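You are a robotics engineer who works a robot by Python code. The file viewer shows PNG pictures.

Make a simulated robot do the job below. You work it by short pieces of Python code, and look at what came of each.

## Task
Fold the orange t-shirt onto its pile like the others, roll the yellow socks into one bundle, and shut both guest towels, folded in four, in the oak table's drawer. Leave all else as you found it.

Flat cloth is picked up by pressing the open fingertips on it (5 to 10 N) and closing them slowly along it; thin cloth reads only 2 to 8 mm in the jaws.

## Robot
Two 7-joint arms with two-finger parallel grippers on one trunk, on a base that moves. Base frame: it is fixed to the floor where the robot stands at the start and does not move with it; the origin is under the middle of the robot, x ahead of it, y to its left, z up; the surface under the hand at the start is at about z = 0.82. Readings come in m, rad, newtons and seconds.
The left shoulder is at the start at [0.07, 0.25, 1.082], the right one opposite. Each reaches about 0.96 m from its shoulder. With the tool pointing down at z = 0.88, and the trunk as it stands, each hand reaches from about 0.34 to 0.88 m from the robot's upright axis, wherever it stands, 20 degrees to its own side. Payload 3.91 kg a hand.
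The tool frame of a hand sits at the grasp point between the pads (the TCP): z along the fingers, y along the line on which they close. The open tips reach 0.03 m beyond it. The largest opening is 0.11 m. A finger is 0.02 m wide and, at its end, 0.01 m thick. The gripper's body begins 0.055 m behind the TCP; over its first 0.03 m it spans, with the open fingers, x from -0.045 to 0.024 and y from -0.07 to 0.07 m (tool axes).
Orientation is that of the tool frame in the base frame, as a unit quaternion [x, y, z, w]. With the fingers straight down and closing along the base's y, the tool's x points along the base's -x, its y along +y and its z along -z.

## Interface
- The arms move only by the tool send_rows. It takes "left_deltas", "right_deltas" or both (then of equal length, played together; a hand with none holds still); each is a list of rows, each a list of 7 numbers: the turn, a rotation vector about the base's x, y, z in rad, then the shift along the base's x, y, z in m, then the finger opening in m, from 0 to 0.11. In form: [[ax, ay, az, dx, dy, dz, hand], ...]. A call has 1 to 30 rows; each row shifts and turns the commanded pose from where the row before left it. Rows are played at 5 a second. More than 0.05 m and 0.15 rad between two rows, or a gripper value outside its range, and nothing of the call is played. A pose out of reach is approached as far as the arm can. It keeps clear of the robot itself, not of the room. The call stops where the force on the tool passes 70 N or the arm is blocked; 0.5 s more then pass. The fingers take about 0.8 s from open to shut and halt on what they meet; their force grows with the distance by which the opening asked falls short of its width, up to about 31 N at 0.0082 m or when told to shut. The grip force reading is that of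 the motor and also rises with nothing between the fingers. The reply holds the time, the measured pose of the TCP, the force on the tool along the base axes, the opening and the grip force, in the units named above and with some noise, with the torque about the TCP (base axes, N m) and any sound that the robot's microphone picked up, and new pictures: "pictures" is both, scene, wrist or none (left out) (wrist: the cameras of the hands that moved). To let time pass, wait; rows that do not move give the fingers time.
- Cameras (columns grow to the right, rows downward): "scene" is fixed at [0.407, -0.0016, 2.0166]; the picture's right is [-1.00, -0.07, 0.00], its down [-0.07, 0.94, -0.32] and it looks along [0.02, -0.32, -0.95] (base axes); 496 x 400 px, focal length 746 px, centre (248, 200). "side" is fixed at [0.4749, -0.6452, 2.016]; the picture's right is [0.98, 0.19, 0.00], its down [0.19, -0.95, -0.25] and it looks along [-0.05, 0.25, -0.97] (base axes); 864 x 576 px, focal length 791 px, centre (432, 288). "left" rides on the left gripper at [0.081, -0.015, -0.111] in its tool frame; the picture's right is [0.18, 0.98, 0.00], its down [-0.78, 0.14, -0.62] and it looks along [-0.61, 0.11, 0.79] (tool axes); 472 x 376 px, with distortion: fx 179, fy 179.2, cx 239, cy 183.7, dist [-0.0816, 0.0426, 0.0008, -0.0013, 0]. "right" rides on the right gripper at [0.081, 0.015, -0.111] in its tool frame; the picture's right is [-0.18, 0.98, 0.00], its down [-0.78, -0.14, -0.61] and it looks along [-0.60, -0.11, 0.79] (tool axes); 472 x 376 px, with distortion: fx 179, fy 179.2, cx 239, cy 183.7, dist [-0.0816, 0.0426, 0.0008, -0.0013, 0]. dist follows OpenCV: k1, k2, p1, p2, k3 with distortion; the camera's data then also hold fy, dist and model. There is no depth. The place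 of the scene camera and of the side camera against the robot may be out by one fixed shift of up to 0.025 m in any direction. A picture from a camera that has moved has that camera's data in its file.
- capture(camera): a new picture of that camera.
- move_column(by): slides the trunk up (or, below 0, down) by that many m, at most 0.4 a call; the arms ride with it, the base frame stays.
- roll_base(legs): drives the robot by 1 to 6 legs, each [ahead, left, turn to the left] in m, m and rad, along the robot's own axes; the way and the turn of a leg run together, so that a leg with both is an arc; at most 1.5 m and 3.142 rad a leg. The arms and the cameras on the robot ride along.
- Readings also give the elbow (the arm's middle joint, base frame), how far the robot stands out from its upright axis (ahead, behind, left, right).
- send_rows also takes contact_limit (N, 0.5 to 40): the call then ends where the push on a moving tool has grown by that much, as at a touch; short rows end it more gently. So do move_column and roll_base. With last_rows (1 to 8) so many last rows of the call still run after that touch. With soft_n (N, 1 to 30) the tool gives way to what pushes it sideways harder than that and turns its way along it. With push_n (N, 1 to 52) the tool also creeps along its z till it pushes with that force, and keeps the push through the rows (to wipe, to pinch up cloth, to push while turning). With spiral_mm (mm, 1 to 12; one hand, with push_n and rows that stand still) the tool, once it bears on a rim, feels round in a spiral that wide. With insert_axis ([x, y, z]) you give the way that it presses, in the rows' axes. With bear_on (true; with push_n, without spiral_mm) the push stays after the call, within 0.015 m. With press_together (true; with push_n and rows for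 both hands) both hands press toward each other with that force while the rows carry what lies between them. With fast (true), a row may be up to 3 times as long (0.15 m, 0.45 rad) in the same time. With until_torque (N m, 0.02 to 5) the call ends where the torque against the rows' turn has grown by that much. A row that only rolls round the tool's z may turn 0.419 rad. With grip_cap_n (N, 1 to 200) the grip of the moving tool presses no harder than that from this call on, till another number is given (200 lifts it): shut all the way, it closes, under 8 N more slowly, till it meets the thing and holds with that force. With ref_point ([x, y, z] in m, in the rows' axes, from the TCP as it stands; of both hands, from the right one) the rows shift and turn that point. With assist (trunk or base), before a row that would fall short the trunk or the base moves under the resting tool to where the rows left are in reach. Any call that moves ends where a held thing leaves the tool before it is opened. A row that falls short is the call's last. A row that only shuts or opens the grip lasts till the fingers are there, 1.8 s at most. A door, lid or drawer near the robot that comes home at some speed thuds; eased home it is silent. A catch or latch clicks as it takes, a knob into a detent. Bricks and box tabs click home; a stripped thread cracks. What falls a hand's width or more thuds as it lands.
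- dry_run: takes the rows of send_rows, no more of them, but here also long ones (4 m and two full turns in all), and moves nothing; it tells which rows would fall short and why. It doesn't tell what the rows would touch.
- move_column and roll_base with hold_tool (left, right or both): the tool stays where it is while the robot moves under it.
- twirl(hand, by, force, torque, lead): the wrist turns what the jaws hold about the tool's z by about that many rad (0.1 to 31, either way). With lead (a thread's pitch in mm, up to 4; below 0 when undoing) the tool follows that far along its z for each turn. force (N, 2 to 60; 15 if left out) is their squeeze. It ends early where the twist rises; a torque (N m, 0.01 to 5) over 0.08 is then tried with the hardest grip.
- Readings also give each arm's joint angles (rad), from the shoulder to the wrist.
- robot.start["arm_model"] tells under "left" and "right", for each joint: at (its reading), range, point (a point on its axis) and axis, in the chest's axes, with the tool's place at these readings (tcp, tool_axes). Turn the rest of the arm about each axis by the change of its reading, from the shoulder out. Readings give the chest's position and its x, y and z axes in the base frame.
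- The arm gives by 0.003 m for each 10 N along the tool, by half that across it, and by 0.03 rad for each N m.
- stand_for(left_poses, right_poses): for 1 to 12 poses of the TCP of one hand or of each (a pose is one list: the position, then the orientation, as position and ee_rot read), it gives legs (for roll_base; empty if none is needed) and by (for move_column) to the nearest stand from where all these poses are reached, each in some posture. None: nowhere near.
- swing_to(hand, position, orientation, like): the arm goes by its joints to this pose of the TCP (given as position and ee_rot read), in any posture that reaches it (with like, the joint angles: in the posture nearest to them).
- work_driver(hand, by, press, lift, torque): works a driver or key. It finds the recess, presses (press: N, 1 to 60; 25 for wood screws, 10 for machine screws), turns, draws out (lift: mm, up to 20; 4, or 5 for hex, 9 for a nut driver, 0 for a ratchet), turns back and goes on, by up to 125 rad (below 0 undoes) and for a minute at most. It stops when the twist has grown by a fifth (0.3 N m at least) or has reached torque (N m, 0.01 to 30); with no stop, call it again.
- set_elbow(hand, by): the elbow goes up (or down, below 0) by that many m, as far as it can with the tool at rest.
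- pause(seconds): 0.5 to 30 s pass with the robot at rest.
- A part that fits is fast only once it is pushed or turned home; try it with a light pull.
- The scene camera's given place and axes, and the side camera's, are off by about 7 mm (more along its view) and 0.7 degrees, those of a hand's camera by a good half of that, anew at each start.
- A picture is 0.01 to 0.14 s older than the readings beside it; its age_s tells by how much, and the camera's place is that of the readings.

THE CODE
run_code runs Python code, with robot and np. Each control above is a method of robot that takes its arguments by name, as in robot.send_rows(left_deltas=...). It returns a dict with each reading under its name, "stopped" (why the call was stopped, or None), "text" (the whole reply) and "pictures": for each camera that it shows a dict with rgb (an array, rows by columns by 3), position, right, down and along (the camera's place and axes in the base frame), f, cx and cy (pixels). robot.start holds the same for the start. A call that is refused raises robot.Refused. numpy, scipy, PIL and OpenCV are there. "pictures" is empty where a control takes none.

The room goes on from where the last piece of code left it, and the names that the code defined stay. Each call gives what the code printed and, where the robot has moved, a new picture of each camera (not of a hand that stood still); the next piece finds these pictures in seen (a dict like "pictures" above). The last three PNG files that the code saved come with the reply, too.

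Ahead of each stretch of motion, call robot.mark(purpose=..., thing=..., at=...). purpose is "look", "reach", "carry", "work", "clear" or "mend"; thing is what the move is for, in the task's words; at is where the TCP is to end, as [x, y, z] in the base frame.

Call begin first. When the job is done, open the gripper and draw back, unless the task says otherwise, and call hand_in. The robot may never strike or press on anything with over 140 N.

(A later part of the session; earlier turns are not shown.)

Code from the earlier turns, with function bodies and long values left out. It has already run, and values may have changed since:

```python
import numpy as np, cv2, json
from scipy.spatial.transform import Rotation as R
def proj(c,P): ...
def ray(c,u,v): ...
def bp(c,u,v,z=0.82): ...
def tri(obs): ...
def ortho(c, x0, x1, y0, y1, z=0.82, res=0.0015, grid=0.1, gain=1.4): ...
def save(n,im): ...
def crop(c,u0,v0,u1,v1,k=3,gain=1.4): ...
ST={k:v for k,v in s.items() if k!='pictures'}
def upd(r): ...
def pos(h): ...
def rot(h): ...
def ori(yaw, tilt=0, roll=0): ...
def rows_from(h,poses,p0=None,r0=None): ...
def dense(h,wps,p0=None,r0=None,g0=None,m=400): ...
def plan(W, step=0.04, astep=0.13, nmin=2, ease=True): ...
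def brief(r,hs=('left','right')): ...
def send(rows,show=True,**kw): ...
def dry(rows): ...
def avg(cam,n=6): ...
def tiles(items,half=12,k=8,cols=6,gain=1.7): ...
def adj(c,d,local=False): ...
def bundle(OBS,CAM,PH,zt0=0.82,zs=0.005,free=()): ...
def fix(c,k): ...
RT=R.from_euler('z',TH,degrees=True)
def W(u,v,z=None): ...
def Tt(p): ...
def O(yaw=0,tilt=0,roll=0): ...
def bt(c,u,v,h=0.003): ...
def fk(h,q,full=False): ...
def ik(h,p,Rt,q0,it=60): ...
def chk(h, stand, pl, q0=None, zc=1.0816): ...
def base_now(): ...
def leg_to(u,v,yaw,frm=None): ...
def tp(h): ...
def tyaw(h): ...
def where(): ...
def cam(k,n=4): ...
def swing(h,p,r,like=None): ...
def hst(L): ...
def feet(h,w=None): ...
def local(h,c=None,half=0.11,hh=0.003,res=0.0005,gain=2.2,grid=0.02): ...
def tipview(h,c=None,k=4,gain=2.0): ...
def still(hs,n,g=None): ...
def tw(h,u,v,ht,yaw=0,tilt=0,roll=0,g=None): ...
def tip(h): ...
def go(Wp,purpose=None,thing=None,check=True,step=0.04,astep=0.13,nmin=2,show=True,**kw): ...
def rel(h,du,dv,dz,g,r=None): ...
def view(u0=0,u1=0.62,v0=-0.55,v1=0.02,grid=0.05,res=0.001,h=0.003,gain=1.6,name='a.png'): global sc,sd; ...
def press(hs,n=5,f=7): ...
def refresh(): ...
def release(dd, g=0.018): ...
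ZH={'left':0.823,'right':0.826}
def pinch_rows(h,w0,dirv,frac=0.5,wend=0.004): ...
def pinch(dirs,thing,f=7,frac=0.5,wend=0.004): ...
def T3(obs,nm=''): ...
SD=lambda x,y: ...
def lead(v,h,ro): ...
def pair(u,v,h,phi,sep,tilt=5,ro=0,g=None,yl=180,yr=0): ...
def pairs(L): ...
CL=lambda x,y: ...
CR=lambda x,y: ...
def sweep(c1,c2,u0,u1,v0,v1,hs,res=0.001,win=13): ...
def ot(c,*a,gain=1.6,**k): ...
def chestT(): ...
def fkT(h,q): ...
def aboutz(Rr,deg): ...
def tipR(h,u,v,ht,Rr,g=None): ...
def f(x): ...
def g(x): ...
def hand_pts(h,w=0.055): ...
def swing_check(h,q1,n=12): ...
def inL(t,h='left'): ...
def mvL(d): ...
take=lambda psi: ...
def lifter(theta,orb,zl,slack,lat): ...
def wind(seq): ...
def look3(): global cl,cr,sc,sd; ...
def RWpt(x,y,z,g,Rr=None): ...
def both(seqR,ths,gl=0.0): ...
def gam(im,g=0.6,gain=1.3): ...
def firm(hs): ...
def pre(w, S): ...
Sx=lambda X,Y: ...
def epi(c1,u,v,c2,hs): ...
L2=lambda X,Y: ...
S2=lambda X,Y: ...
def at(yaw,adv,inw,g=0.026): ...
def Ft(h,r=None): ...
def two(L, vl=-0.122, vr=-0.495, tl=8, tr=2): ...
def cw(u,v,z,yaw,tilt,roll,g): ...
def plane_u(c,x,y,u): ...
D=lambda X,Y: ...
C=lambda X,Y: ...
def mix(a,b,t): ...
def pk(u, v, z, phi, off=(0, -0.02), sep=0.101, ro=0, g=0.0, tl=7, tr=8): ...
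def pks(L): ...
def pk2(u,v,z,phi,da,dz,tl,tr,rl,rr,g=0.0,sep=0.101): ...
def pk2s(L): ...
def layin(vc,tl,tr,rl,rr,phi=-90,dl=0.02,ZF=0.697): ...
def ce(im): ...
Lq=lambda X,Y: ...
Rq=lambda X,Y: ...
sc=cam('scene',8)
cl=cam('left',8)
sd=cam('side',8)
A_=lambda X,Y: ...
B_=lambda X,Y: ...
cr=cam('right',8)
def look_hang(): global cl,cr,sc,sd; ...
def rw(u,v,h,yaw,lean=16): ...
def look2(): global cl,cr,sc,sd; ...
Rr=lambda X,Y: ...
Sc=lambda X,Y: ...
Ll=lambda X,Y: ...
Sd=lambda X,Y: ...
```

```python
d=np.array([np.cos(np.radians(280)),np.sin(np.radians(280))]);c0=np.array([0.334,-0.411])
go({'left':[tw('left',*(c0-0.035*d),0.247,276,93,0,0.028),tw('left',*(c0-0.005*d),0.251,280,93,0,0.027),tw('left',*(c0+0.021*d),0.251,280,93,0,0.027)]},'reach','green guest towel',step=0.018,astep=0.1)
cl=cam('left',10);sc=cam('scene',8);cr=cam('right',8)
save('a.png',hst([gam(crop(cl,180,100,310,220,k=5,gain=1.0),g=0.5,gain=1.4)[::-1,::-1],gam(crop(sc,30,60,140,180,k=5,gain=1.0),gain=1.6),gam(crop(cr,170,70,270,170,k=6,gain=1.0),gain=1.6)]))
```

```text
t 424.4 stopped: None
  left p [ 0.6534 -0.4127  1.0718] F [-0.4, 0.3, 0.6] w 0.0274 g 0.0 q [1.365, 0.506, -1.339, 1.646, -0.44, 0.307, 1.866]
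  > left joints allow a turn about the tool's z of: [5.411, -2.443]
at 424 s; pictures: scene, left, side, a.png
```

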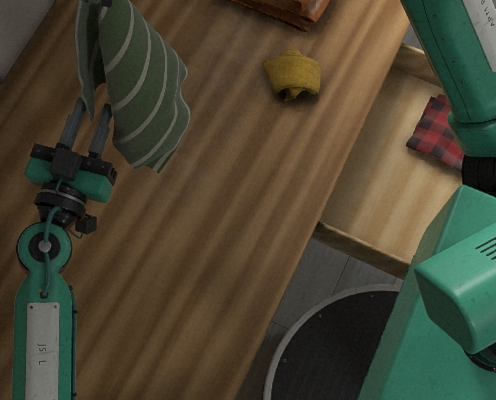

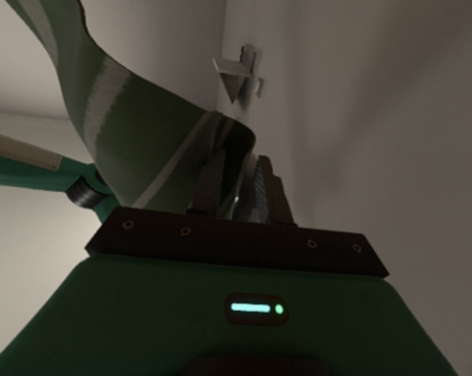

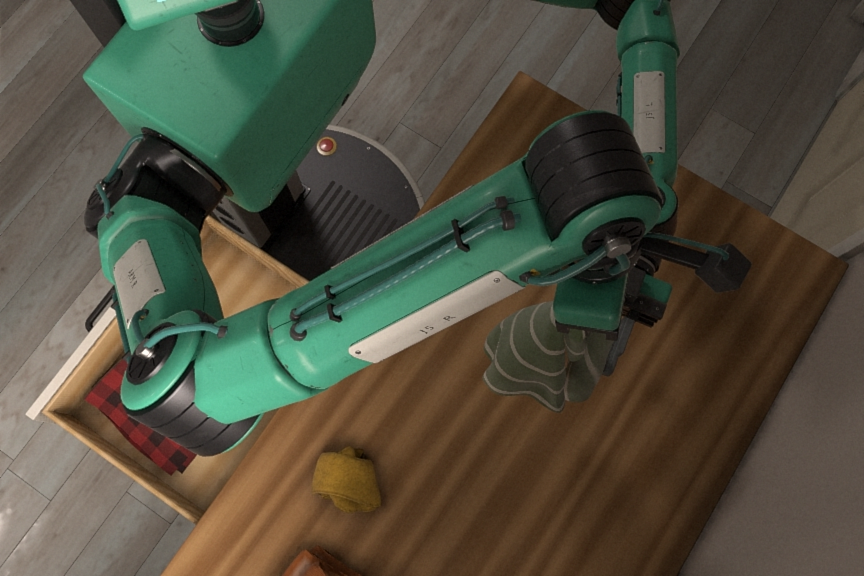

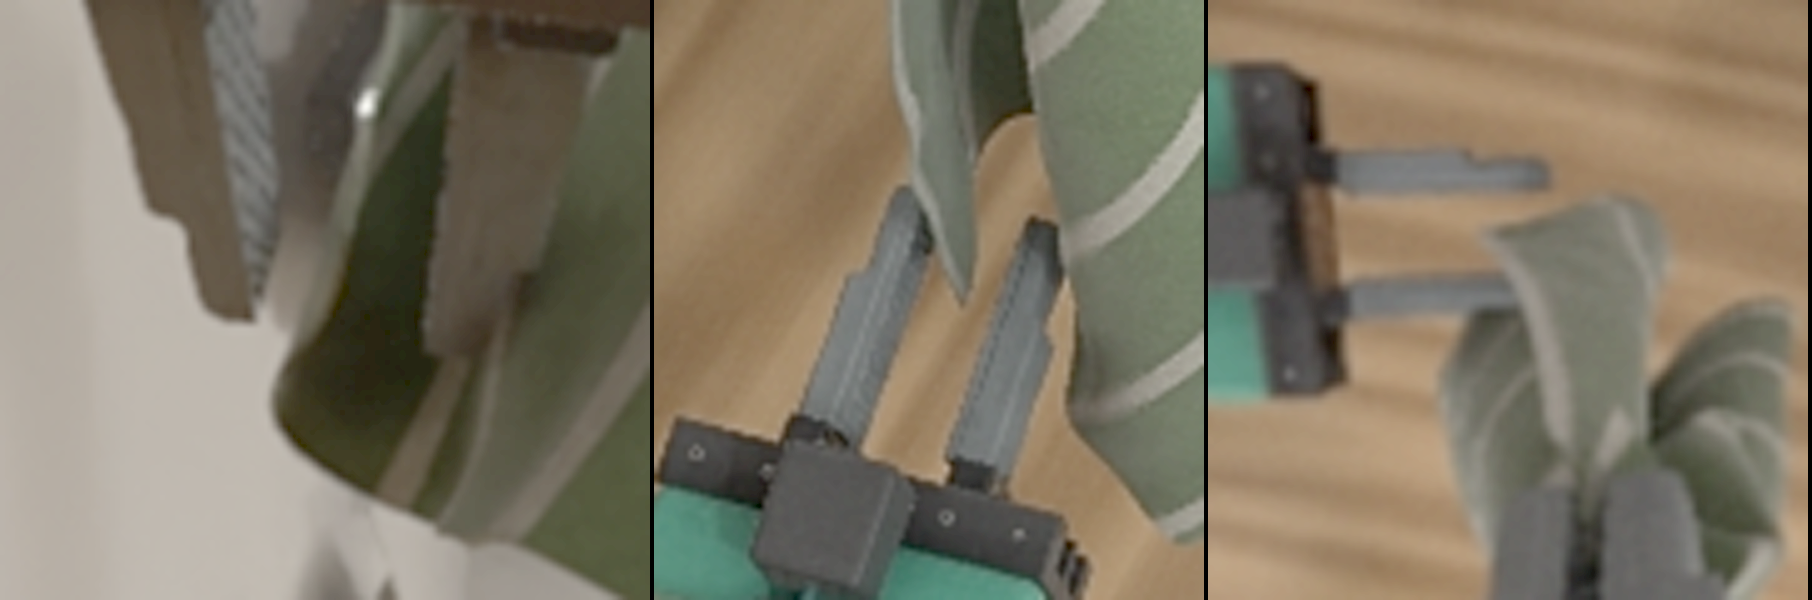

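```python
robot.mark(purpose='reach',thing='green guest towel',at=pos('left').tolist())
send({'left':[[0,0,0,*map(float,RT.apply([0.003,-0.003,0])),0.018],[0,0,0,0,0,0,0.0],[0,0,0,0,0,0,0.0]]});firm(['left'])
assert ST['left_width']>0.0012
go({'left':[tw('left',0.325,-0.335,0.265,275,72,0,0.0),tw('left',0.30,-0.235,0.33,271,40,4,0.0),tw('left',0.28,-0.19,0.40,270,10,8,0.0)],
    'right':[tw('right',0.288,-0.452,0.50,196,-19,4,0.0),tw('right',0.284,-0.455,0.45,188,-28,0,0.0),tw('right',0.28,-0.455,0.40,180,-38,-8,0.0)]},'work','green guest towel',step=0.035)
print(RT.inv().apply(ST['left_contact_force']).round(2),RT.inv().apply(ST['right_contact_force']).round(2),RT.inv().apply(rot('right').apply([0,0,1])))
def look3():
    global cl,cr,sd,sc
    cl=cam('left',8);cr=cam('right',8);sc=cam('scene',12);sd=cam('side',6)
    save('b.png',hst([gam(crop(sc,0,0,200,340,k=3,gain=1.0),gain=1.7,g=0.7),gam(crop(cr,60,30,320,215,k=4,gain=1.0),gain=1.7,g=0.8)]))
look3()
```

```text
t 425.3 stopped: None
  left p [ 0.6553 -0.4166  1.0715] F [-0.3, 0.7, 0.4] w 0.0019 g 31.5 q [1.365, 0.496, -1.337, 1.632, -0.438, 0.312, 1.864]
  > left joints allow a turn about the tool's z of: [5.411, -2.443]
t 429.0 stopped: None
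  left p [ 0.682  -0.1898  1.2532] F [-1.1, -0.2, -0.6] w 0.0019 g 31.4 q [2.438, 0.517, -1.941, 1.435, -0.852, 1.553, 2.424]
  right p [ 0.5665 -0.4405  1.2493] F [0.0, 0.3, -0.8] w 0.0034 g 31.1 q [2.32, 0.689, -1.639, 1.834, 1.681, -1.421, -1.998]
  > left joints allow a turn about the tool's z of: [5.585, -0.873]
  > right joints allow a turn about the tool's z of: [5.061, -0.873]
[-0.95 -0.59 -0.6 ] [-0.11  0.28 -0.8 ] [ 0.6099211   0.1345729  -0.78095223]
at 432 s; pictures: scene, right, left, side, b.png
```

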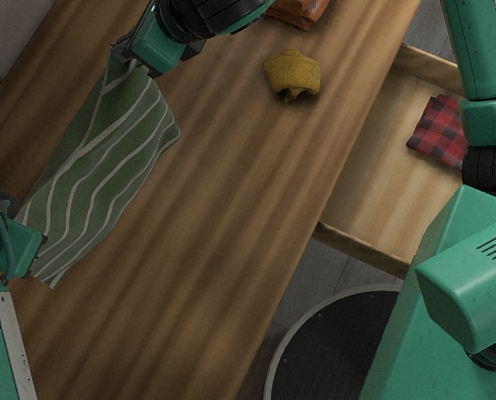

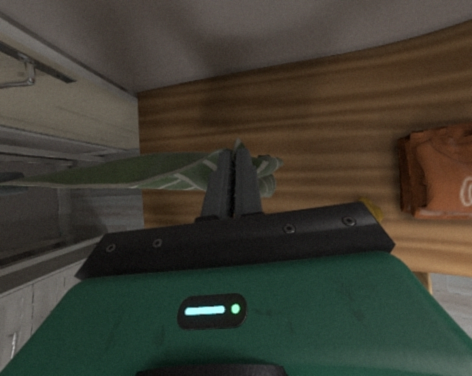

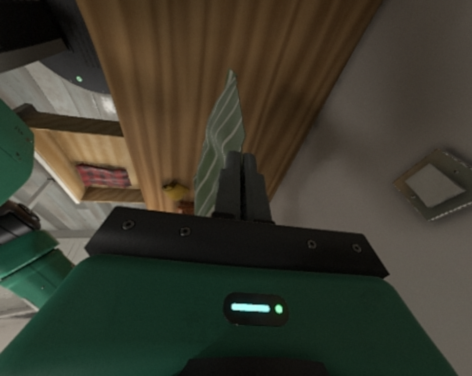

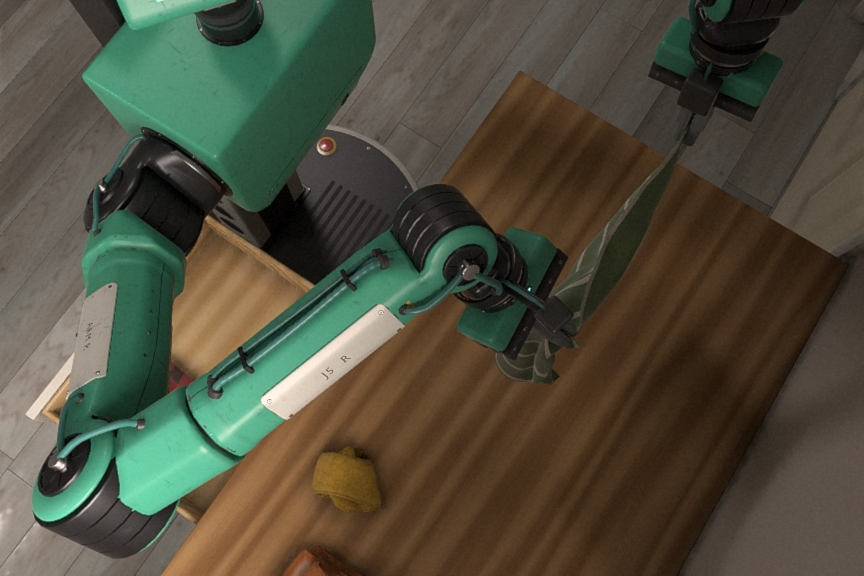

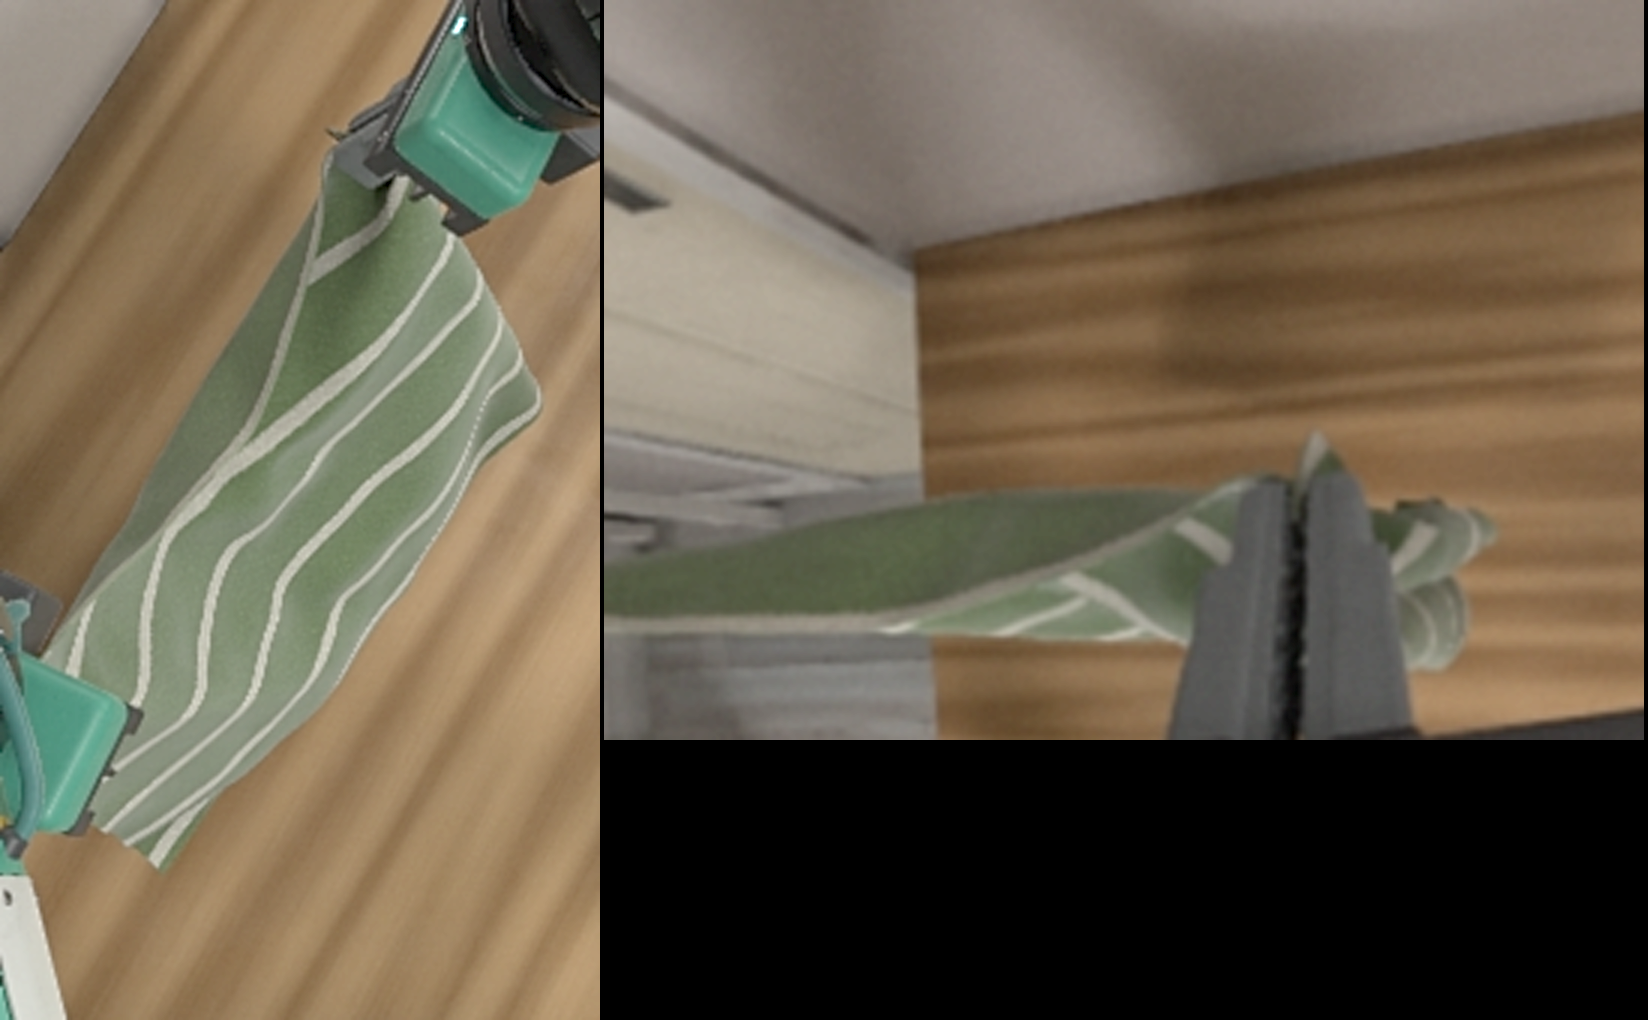

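```python
go({'left':[tw('left',0.28,-0.177,0.40,270,8,8,0.0)],'right':[tw('right',0.28,-0.468,0.40,180,-42,-8,0.0)]},'work','green guest towel',step=0.004,show=False,contact_limit=1.6)
print(RT.inv().apply(ST['left_contact_force']).round(2),RT.inv().apply(ST['right_contact_force']).round(2),tip('left'),tip('right'),ST['left_width'],ST['right_width'])
look3()
```

```text
[-0.63 -1.65 -0.6 ] [-0.09  1.58 -0.5 ] [ 0.28031266 -0.18367341  0.40032278] [ 0.28007078 -0.46209697  0.40050474] 0.0019 0.0034
at 434 s; pictures: scene, right, left, side, b.png
```

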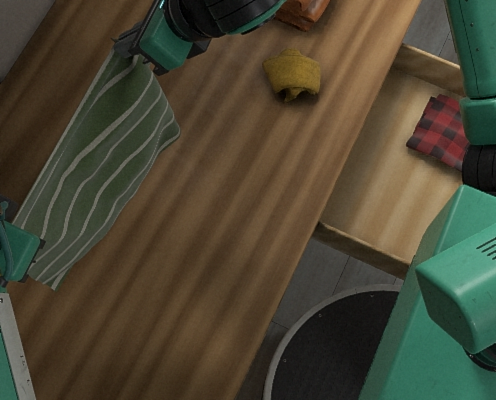

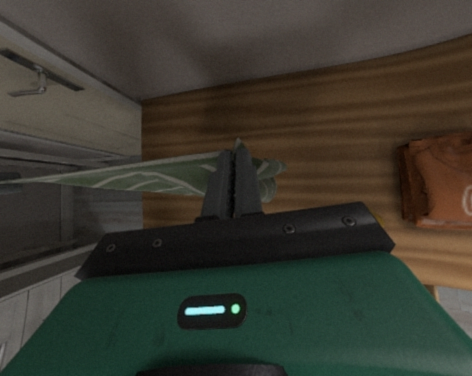

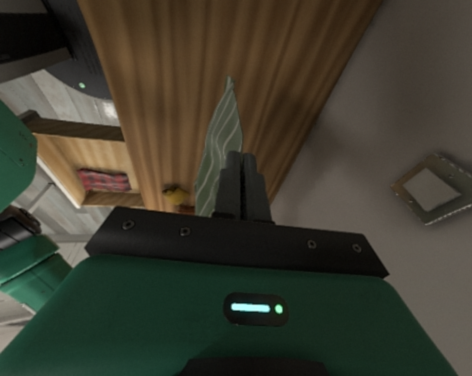

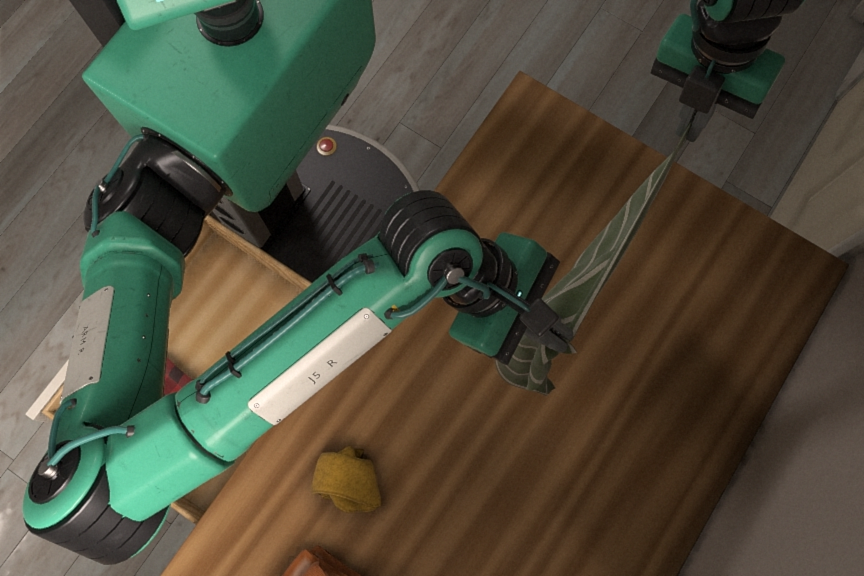

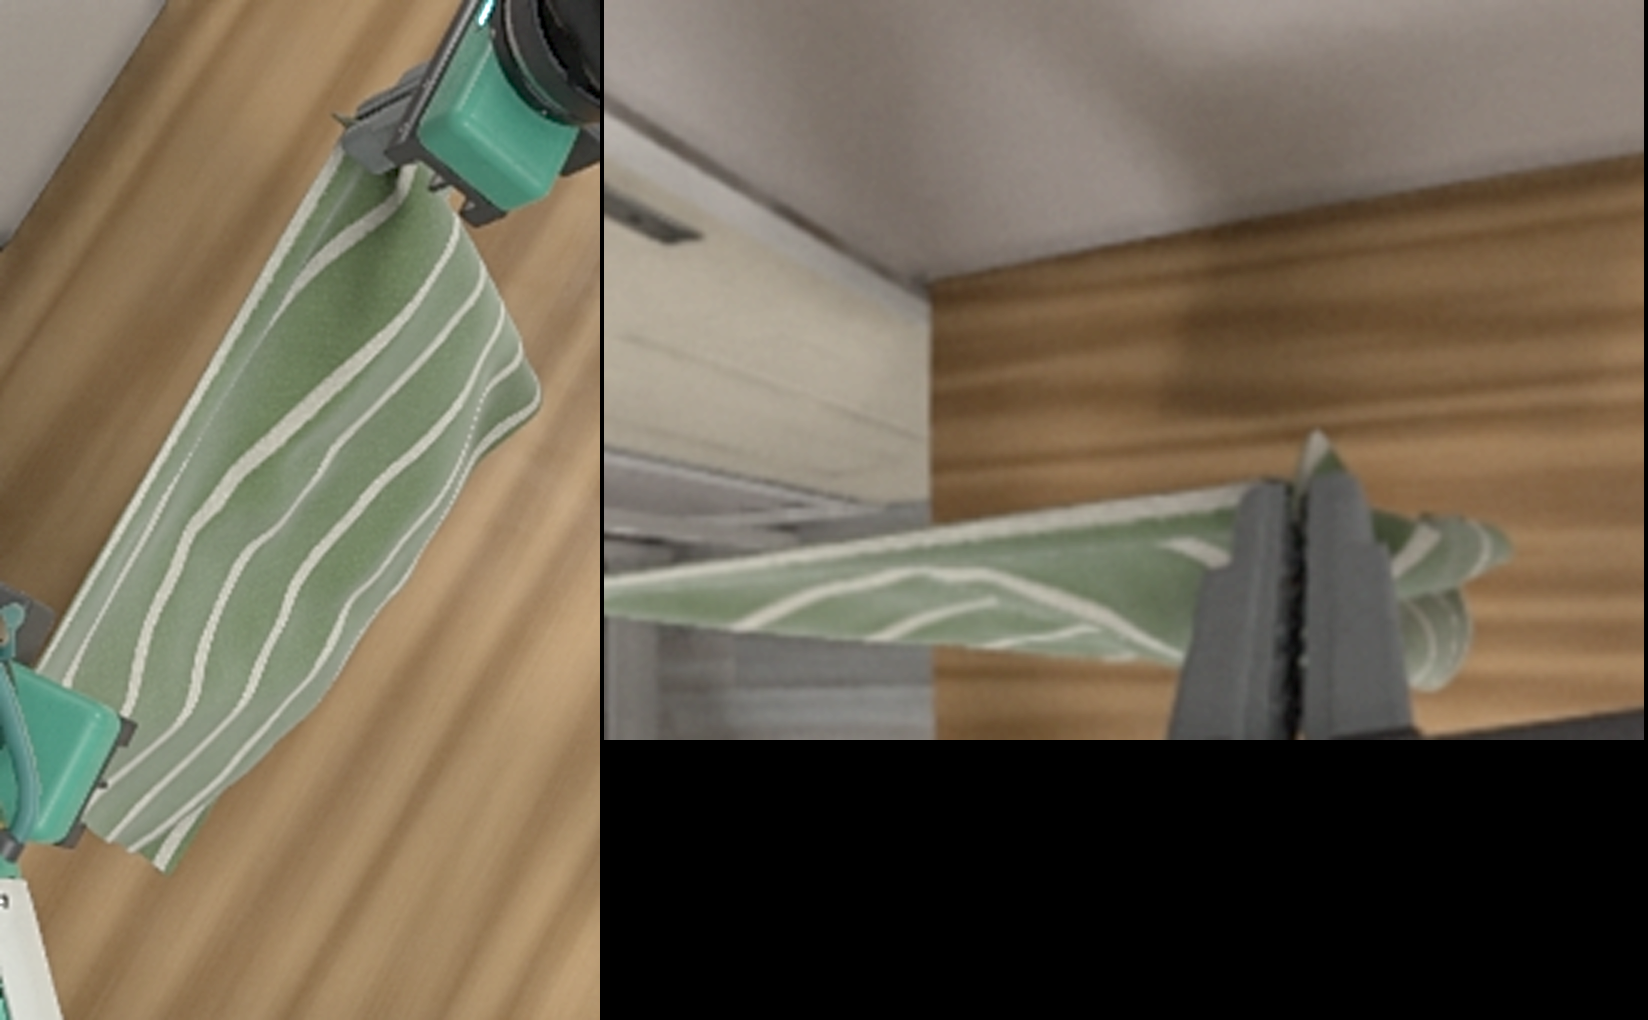

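```python
sd=cam('side',12);cr=cam('right',16)
save('a.png',hst([gam(crop(sd,485,335,585,405,k=10,gain=1.0),gain=1.6),gam(crop(cr,245,145,305,215,k=10,gain=1.0),gain=1.8)]))
T3([(sc,55,290.5),(cl,228.5,76)],'left bottom');T3([(sc,180,132),(sd,497,368)],'bulge');T3([(cr,286,166),(sd,550,392)],'right bottom')
```

```text
left bottom [ 0.288 -0.185  0.148] [array([0.1, 0.4]), array([0.2, 0.3])]
bulge [ 0.239 -0.48   0.151] [array([-1.1,  0. ]), array([-1.3, -0.1])]
right bottom [ 0.294 -0.504  0.318] [array([-3.3, -9.7]), array([-11.2,  -3.4])]
at 434 s; pictures: a.png
```

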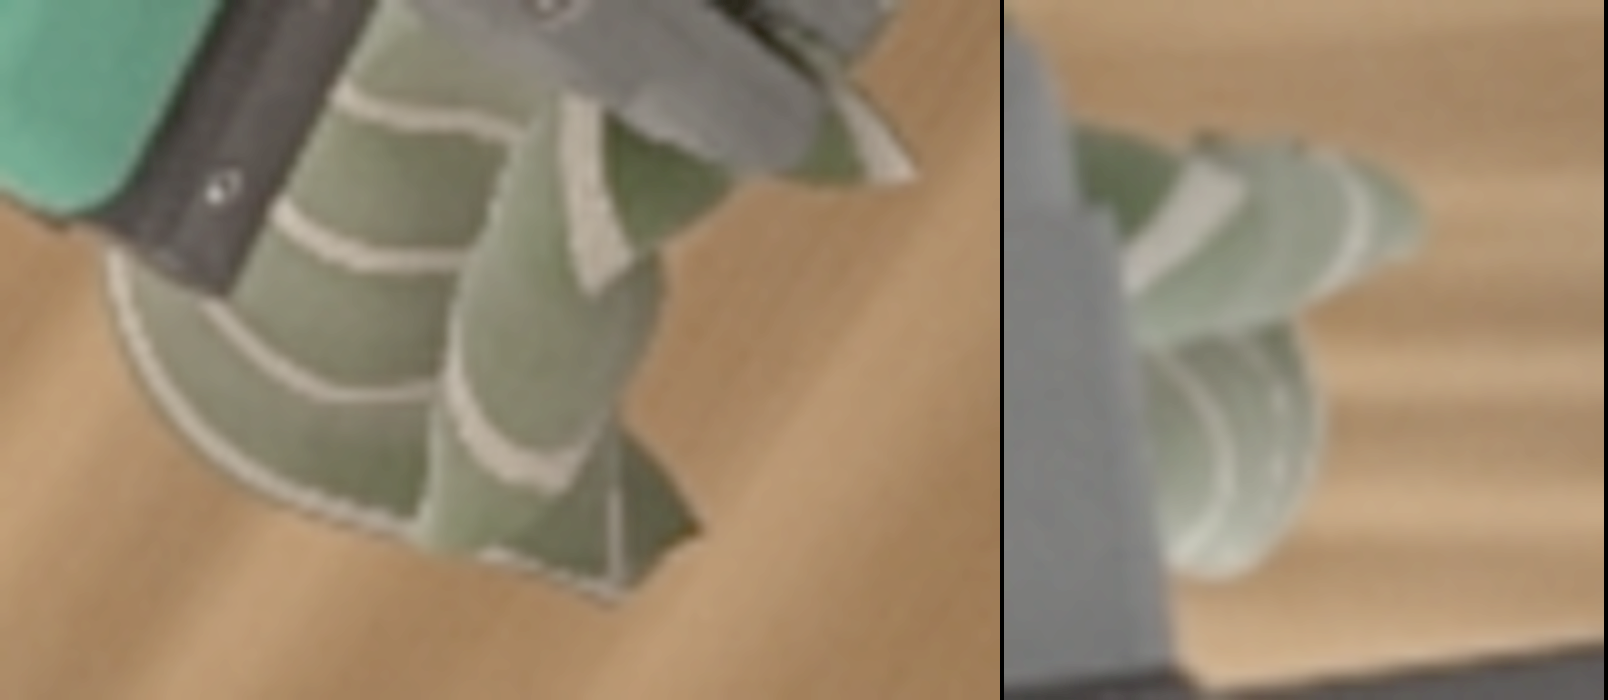

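```python
def two2(L,vl=-0.187,vr=-0.461):
    return {'left':[tw('left',u,vl,h,270,8,ro,0.0) for u,h,ro,tr in L],'right':[tw('right',u,vr,h,180,tr,-8,0.0) for u,h,ro,tr in L]}
go(two2([(0.39,0.33,8,-42),(0.465,0.277,10,-42)]),'work','green guest towel',step=0.03,show=False)
go(two2([(0.415,0.243,12,-42),(0.29,0.16,18,-38),(0.15,0.075,20,-28)]),step=0.025)
view(0.05,0.5,-0.6,-0.08,res=0.0007)
cl=cam('left',6);cr=cam('right',6)
save('b.png',hst([gam(crop(cl,100,40,400,240,k=3,gain=1.0)),gam(crop(cr,60,20,360,240,k=3,gain=1.0))]))
```

```text
t 441.7 stopped: None
  left p [ 0.5559 -0.1385  0.9264] F [-0.7, -0.1, -0.1] w 0.0019 g 31.1 q [1.136, 0.742, -1.028, 2.379, -1.976, 1.796, 3.007]
  right p [ 0.4476 -0.398   0.9277] F [0.3, 0.6, -0.4] w 0.0034 g 31.2 q [1.927, 0.803, -1.909, 2.47, 1.14, -1.257, -1.407]
  > left joints allow a turn about the tool's z of: [6.109, 0.0]
  > right joints allow a turn about the tool's z of: [4.887, -1.92]
at 442 s; pictures: scene, right, left, side, a.png, b.png
```

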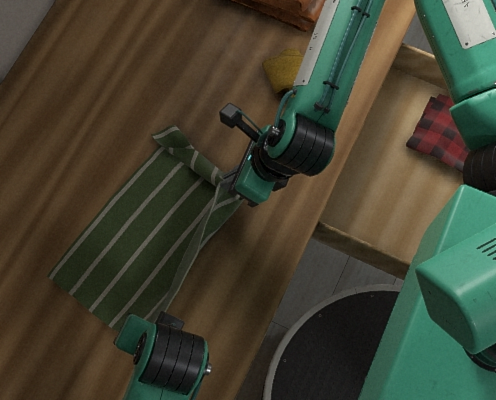

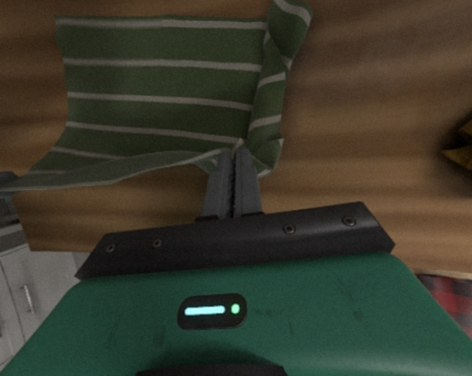

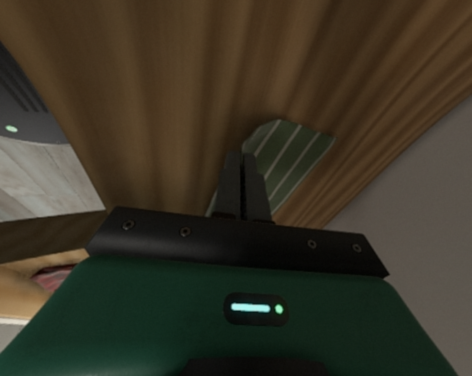

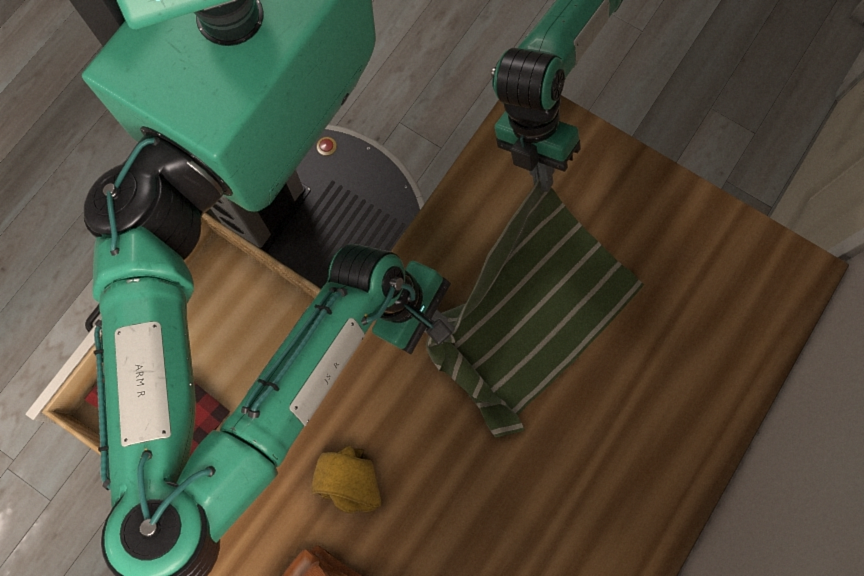

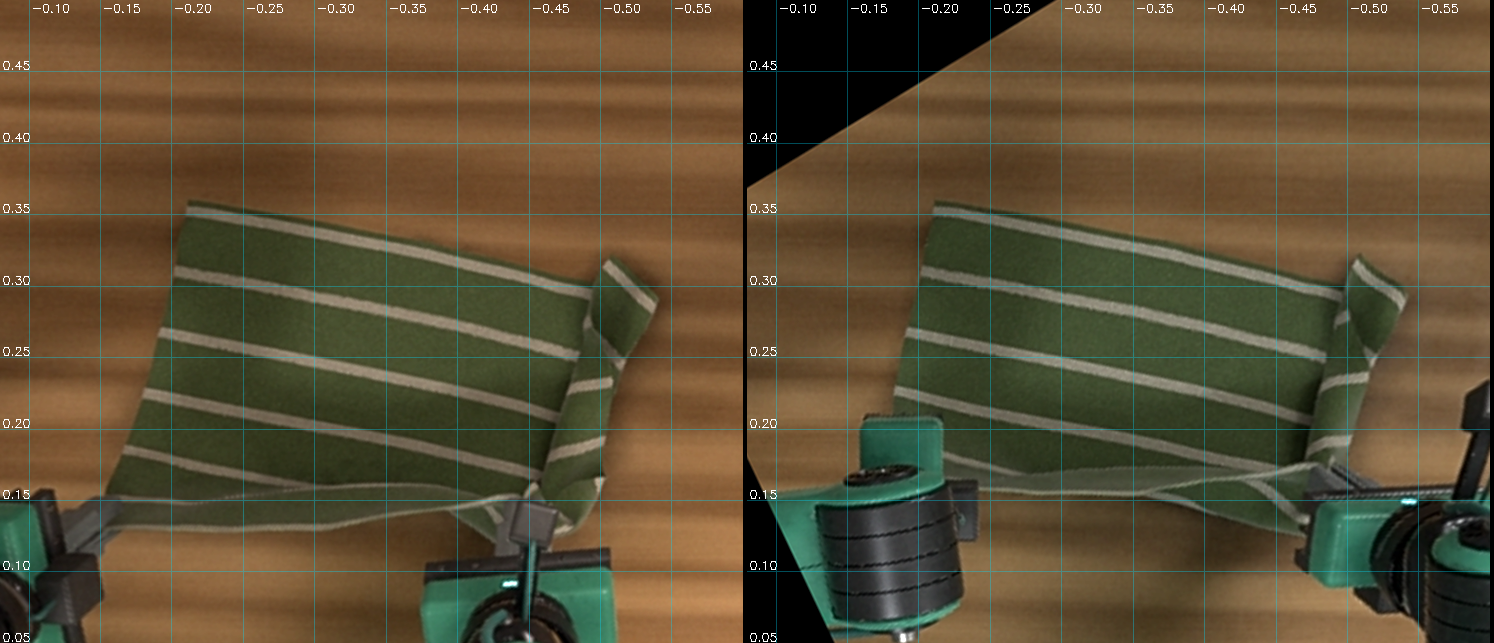

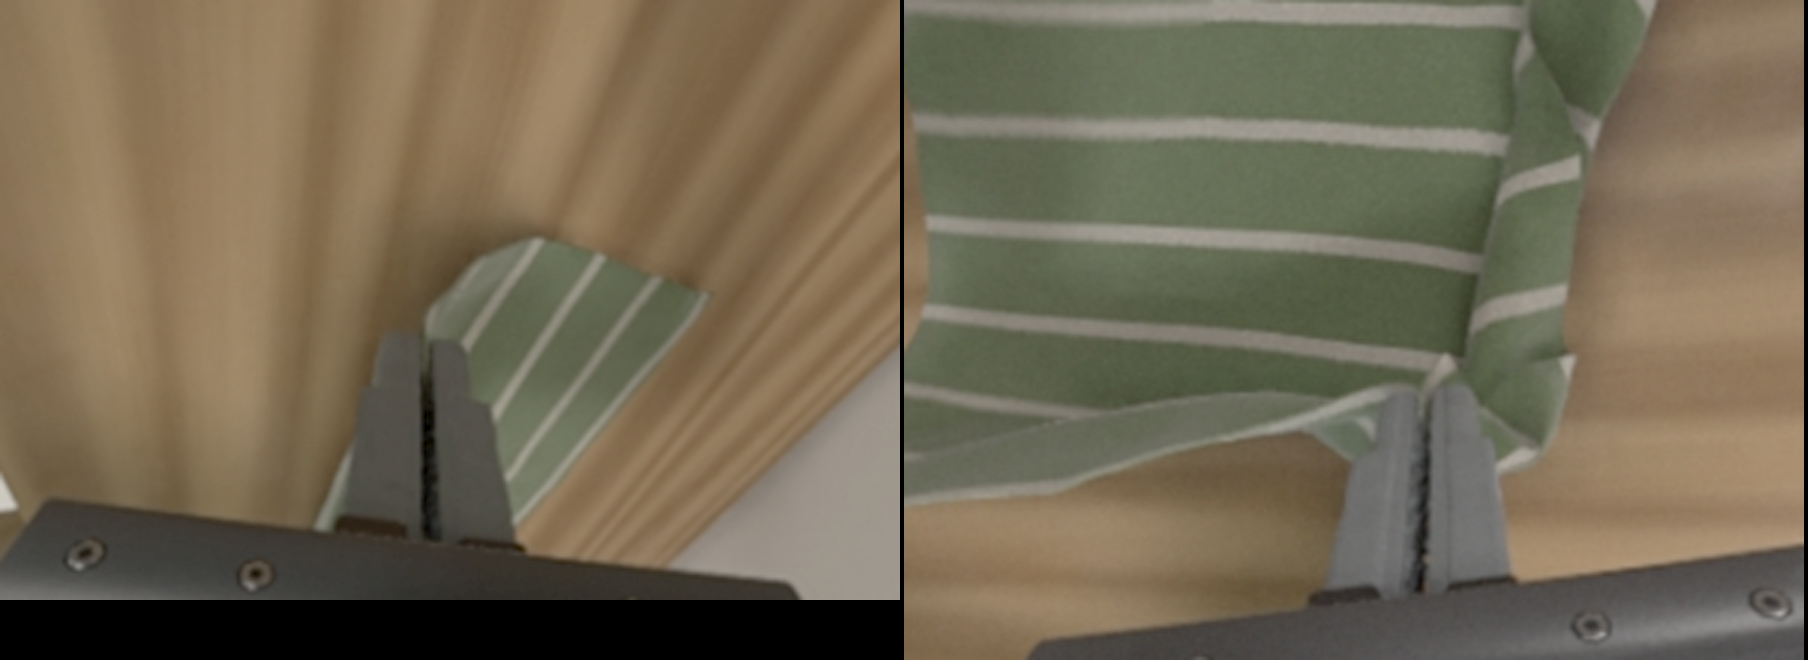

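```python
sd=cam('side',16);sc=cam('scene',16);cr=cam('right',16)
save('a.png',hst([gam(crop(sd,415,310,545,450,k=7,gain=1.0),gain=1.8),gam(crop(sc,140,110,255,225,k=7,gain=1.0),gain=1.8)]))
save('b.png',gam(crop(cr,200,0,340,190,k=6,gain=1.0),gain=1.8))
```

```text
at 442 s; pictures: a.png, b.png
```

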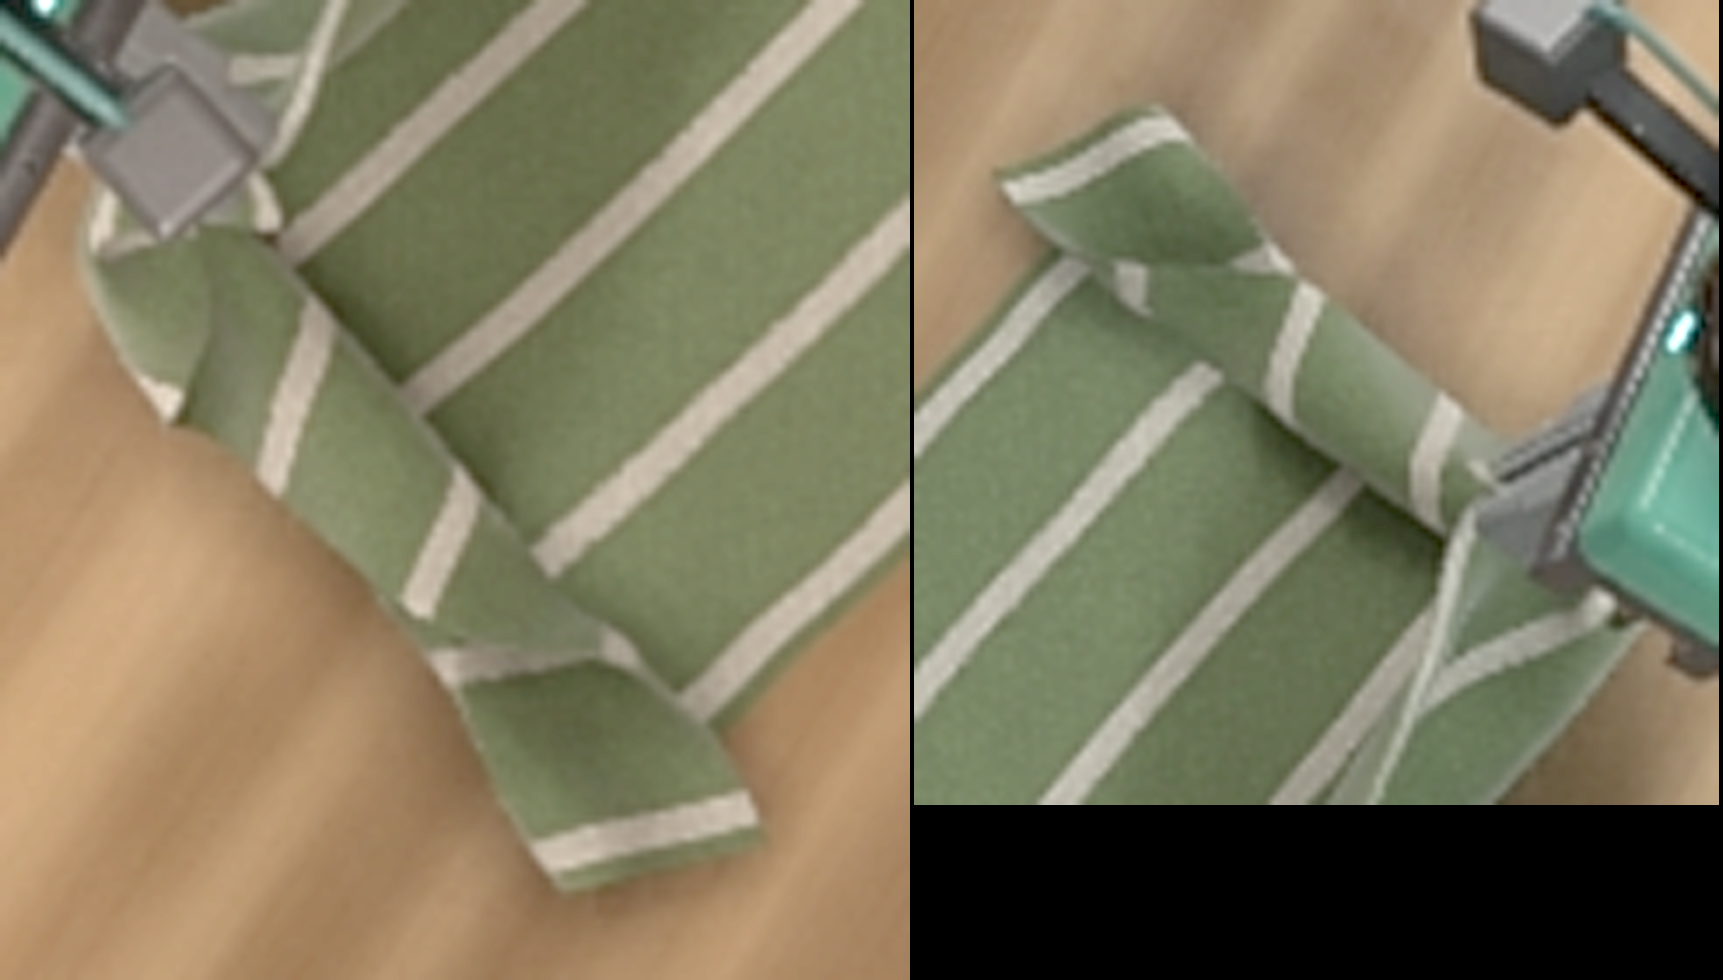

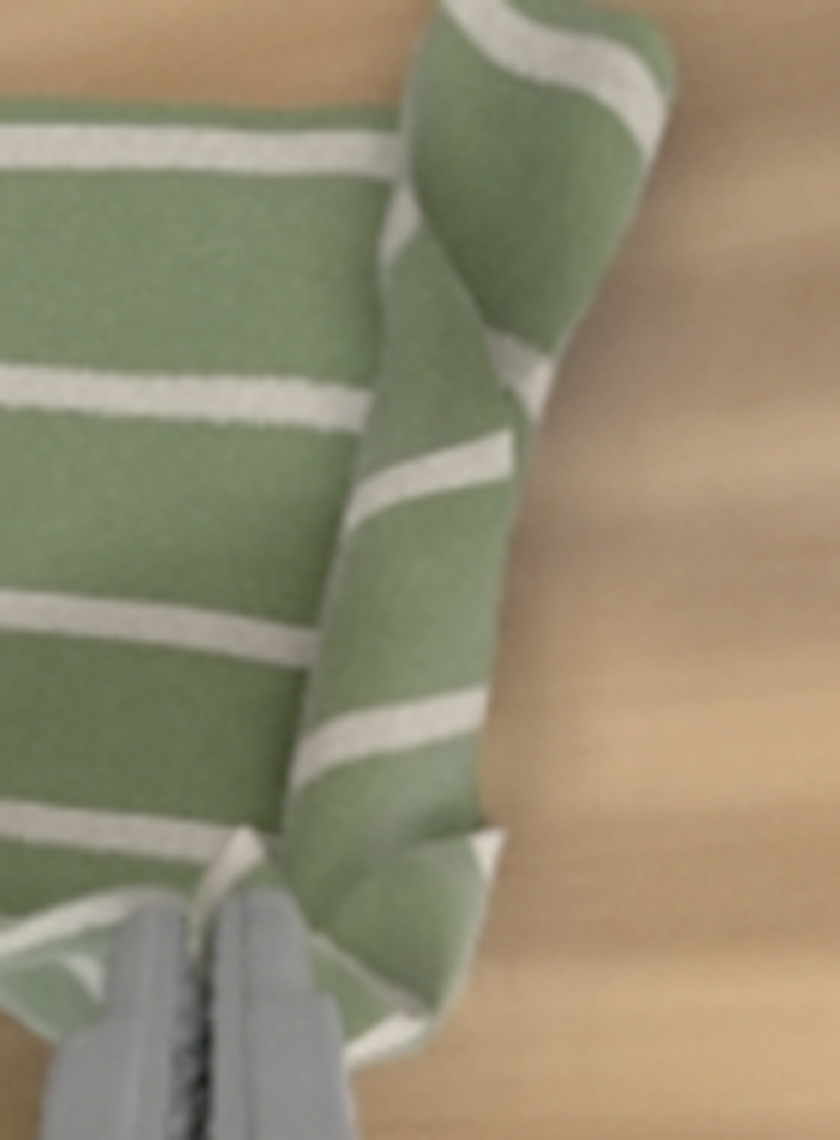

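```python
Wp={'right':[tw('right',0.125,-0.455,0.072,222,-38,0,0.0),tw('right',0.085,-0.450,0.045,258,-45,10,0.0),tw('right',0.058,-0.447,0.018,266,-45,14,0.0)],
    'left':[tw('left',0.146,-0.187,0.07,266,8,19,0.0),tw('left',0.135,-0.186,0.055,261,8,17,0.0),tw('left',0.125,-0.184,0.04,256,8,15,0.0)]}
go(Wp,'mend','green guest towel',step=0.02,astep=0.12)
print(RT.inv().apply(ST['left_contact_force']).round(2),RT.inv().apply(ST['right_contact_force']).round(2))
view(-0.02,0.42,-0.6,-0.08,res=0.0007)
cr=cam('right',8)
save('b.png',gam(crop(cr,60,20,420,230,k=4,gain=1.0),gain=1.7))
```

```text
DRY: right hand would fall short: row 4, 5, 6, 7, 8, 9, 10, 11, 12, 13, 14 (row 4: joint 4 at its end (1 is at the shoulder); short by 0.004 m and 0.052 rad; the last pose is in reach with the trunk moved by 0.1 m; with assist the robot looks for a place from which the rows are in reach)
Traceback (most recent call last):
  File "code157", line 4, in <module>
    go(Wp,'mend','green guest towel',step=0.02,astep=0.12)
    ~~^^^^^^^^^^^^^^^^^^^^^^^^^^^^^^^^^^^^^^^^^^^^^^^^^^^^
  File "code20", line 12, in go
    print('DRY:',d['text']);raise RuntimeError('not in reach')
                            ^^^^^^^^^^^^^^^^^^^^^^^^^^^^^^^^^^
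RuntimeError: not in reach
at 442 s; pictures: scene, side
```

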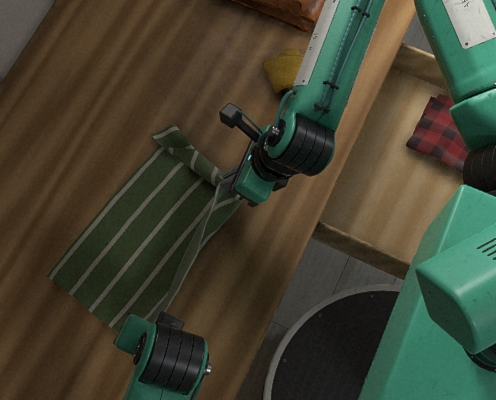

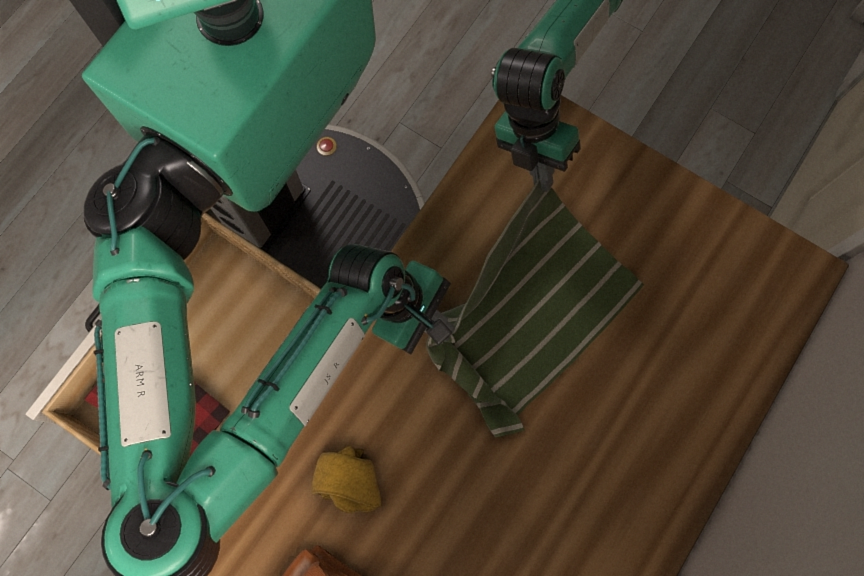

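```python
robot.mark(purpose='mend',thing='green guest towel',at=W(0.06,-0.447,0.86).tolist())
r=upd(robot.roll_base(legs=[[-0.055,0.01,0]],hold_tool='both'));print(r['stopped']);where()
Wp={'right':[tw('right',0.125,-0.455,0.072,222,-36,-3,0.0),tw('right',0.085,-0.450,0.045,258,-44,4,0.0),tw('right',0.06,-0.447,0.018,266,-45,8,0.0)],
    'left':[tw('left',0.146,-0.187,0.07,266,8,19,0.0),tw('left',0.135,-0.186,0.055,261,8,17,0.0),tw('left',0.125,-0.184,0.04,256,8,15,0.0)]}
go(Wp,'mend','green guest towel',step=0.02,astep=0.12)
print(RT.inv().apply(ST['left_contact_force']).round(2),RT.inv().apply(ST['right_contact_force']).round(2))
view(-0.02,0.42,-0.6,-0.08,res=0.0007)
cr=cam('right',8)
save('b.png',gam(crop(cr,60,20,420,230,k=4,gain=1.0),gain=1.7))
```

```text
None
base [-0.362 -0.32   0.579] chest z 1.0849
  left uvz [ 0.14   -0.183   0.9261] yaw -90 zaxis [ 0.34 -0.14 -0.93] w 0.0019 elbow [-0.    0.18  0.97]
  right uvz [ 0.1363 -0.4649  0.9275] yaw -180 zaxis [ 0.47  0.13 -0.87] w 0.0034 elbow [-0.02 -0.85  1.17]
DRY: right hand would fall short: row 12 (row 12: joint 3, 7 at its end (1 is at the shoulder); short by 0.006 m and 0.052 rad; another posture of the arm reaches the last pose; with assist the robot looks for a place from which the rows are in reach)
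Traceback (most recent call last):
  File "code158", line 6, in <module>
    go(Wp,'mend','green guest towel',step=0.02,astep=0.12)
    ~~^^^^^^^^^^^^^^^^^^^^^^^^^^^^^^^^^^^^^^^^^^^^^^^^^^^^
  File "code20", line 12, in go
    print('DRY:',d['text']);raise RuntimeError('not in reach')
                            ^^^^^^^^^^^^^^^^^^^^^^^^^^^^^^^^^^
RuntimeError: not in reach
at 444 s; pictures: scene, side
```

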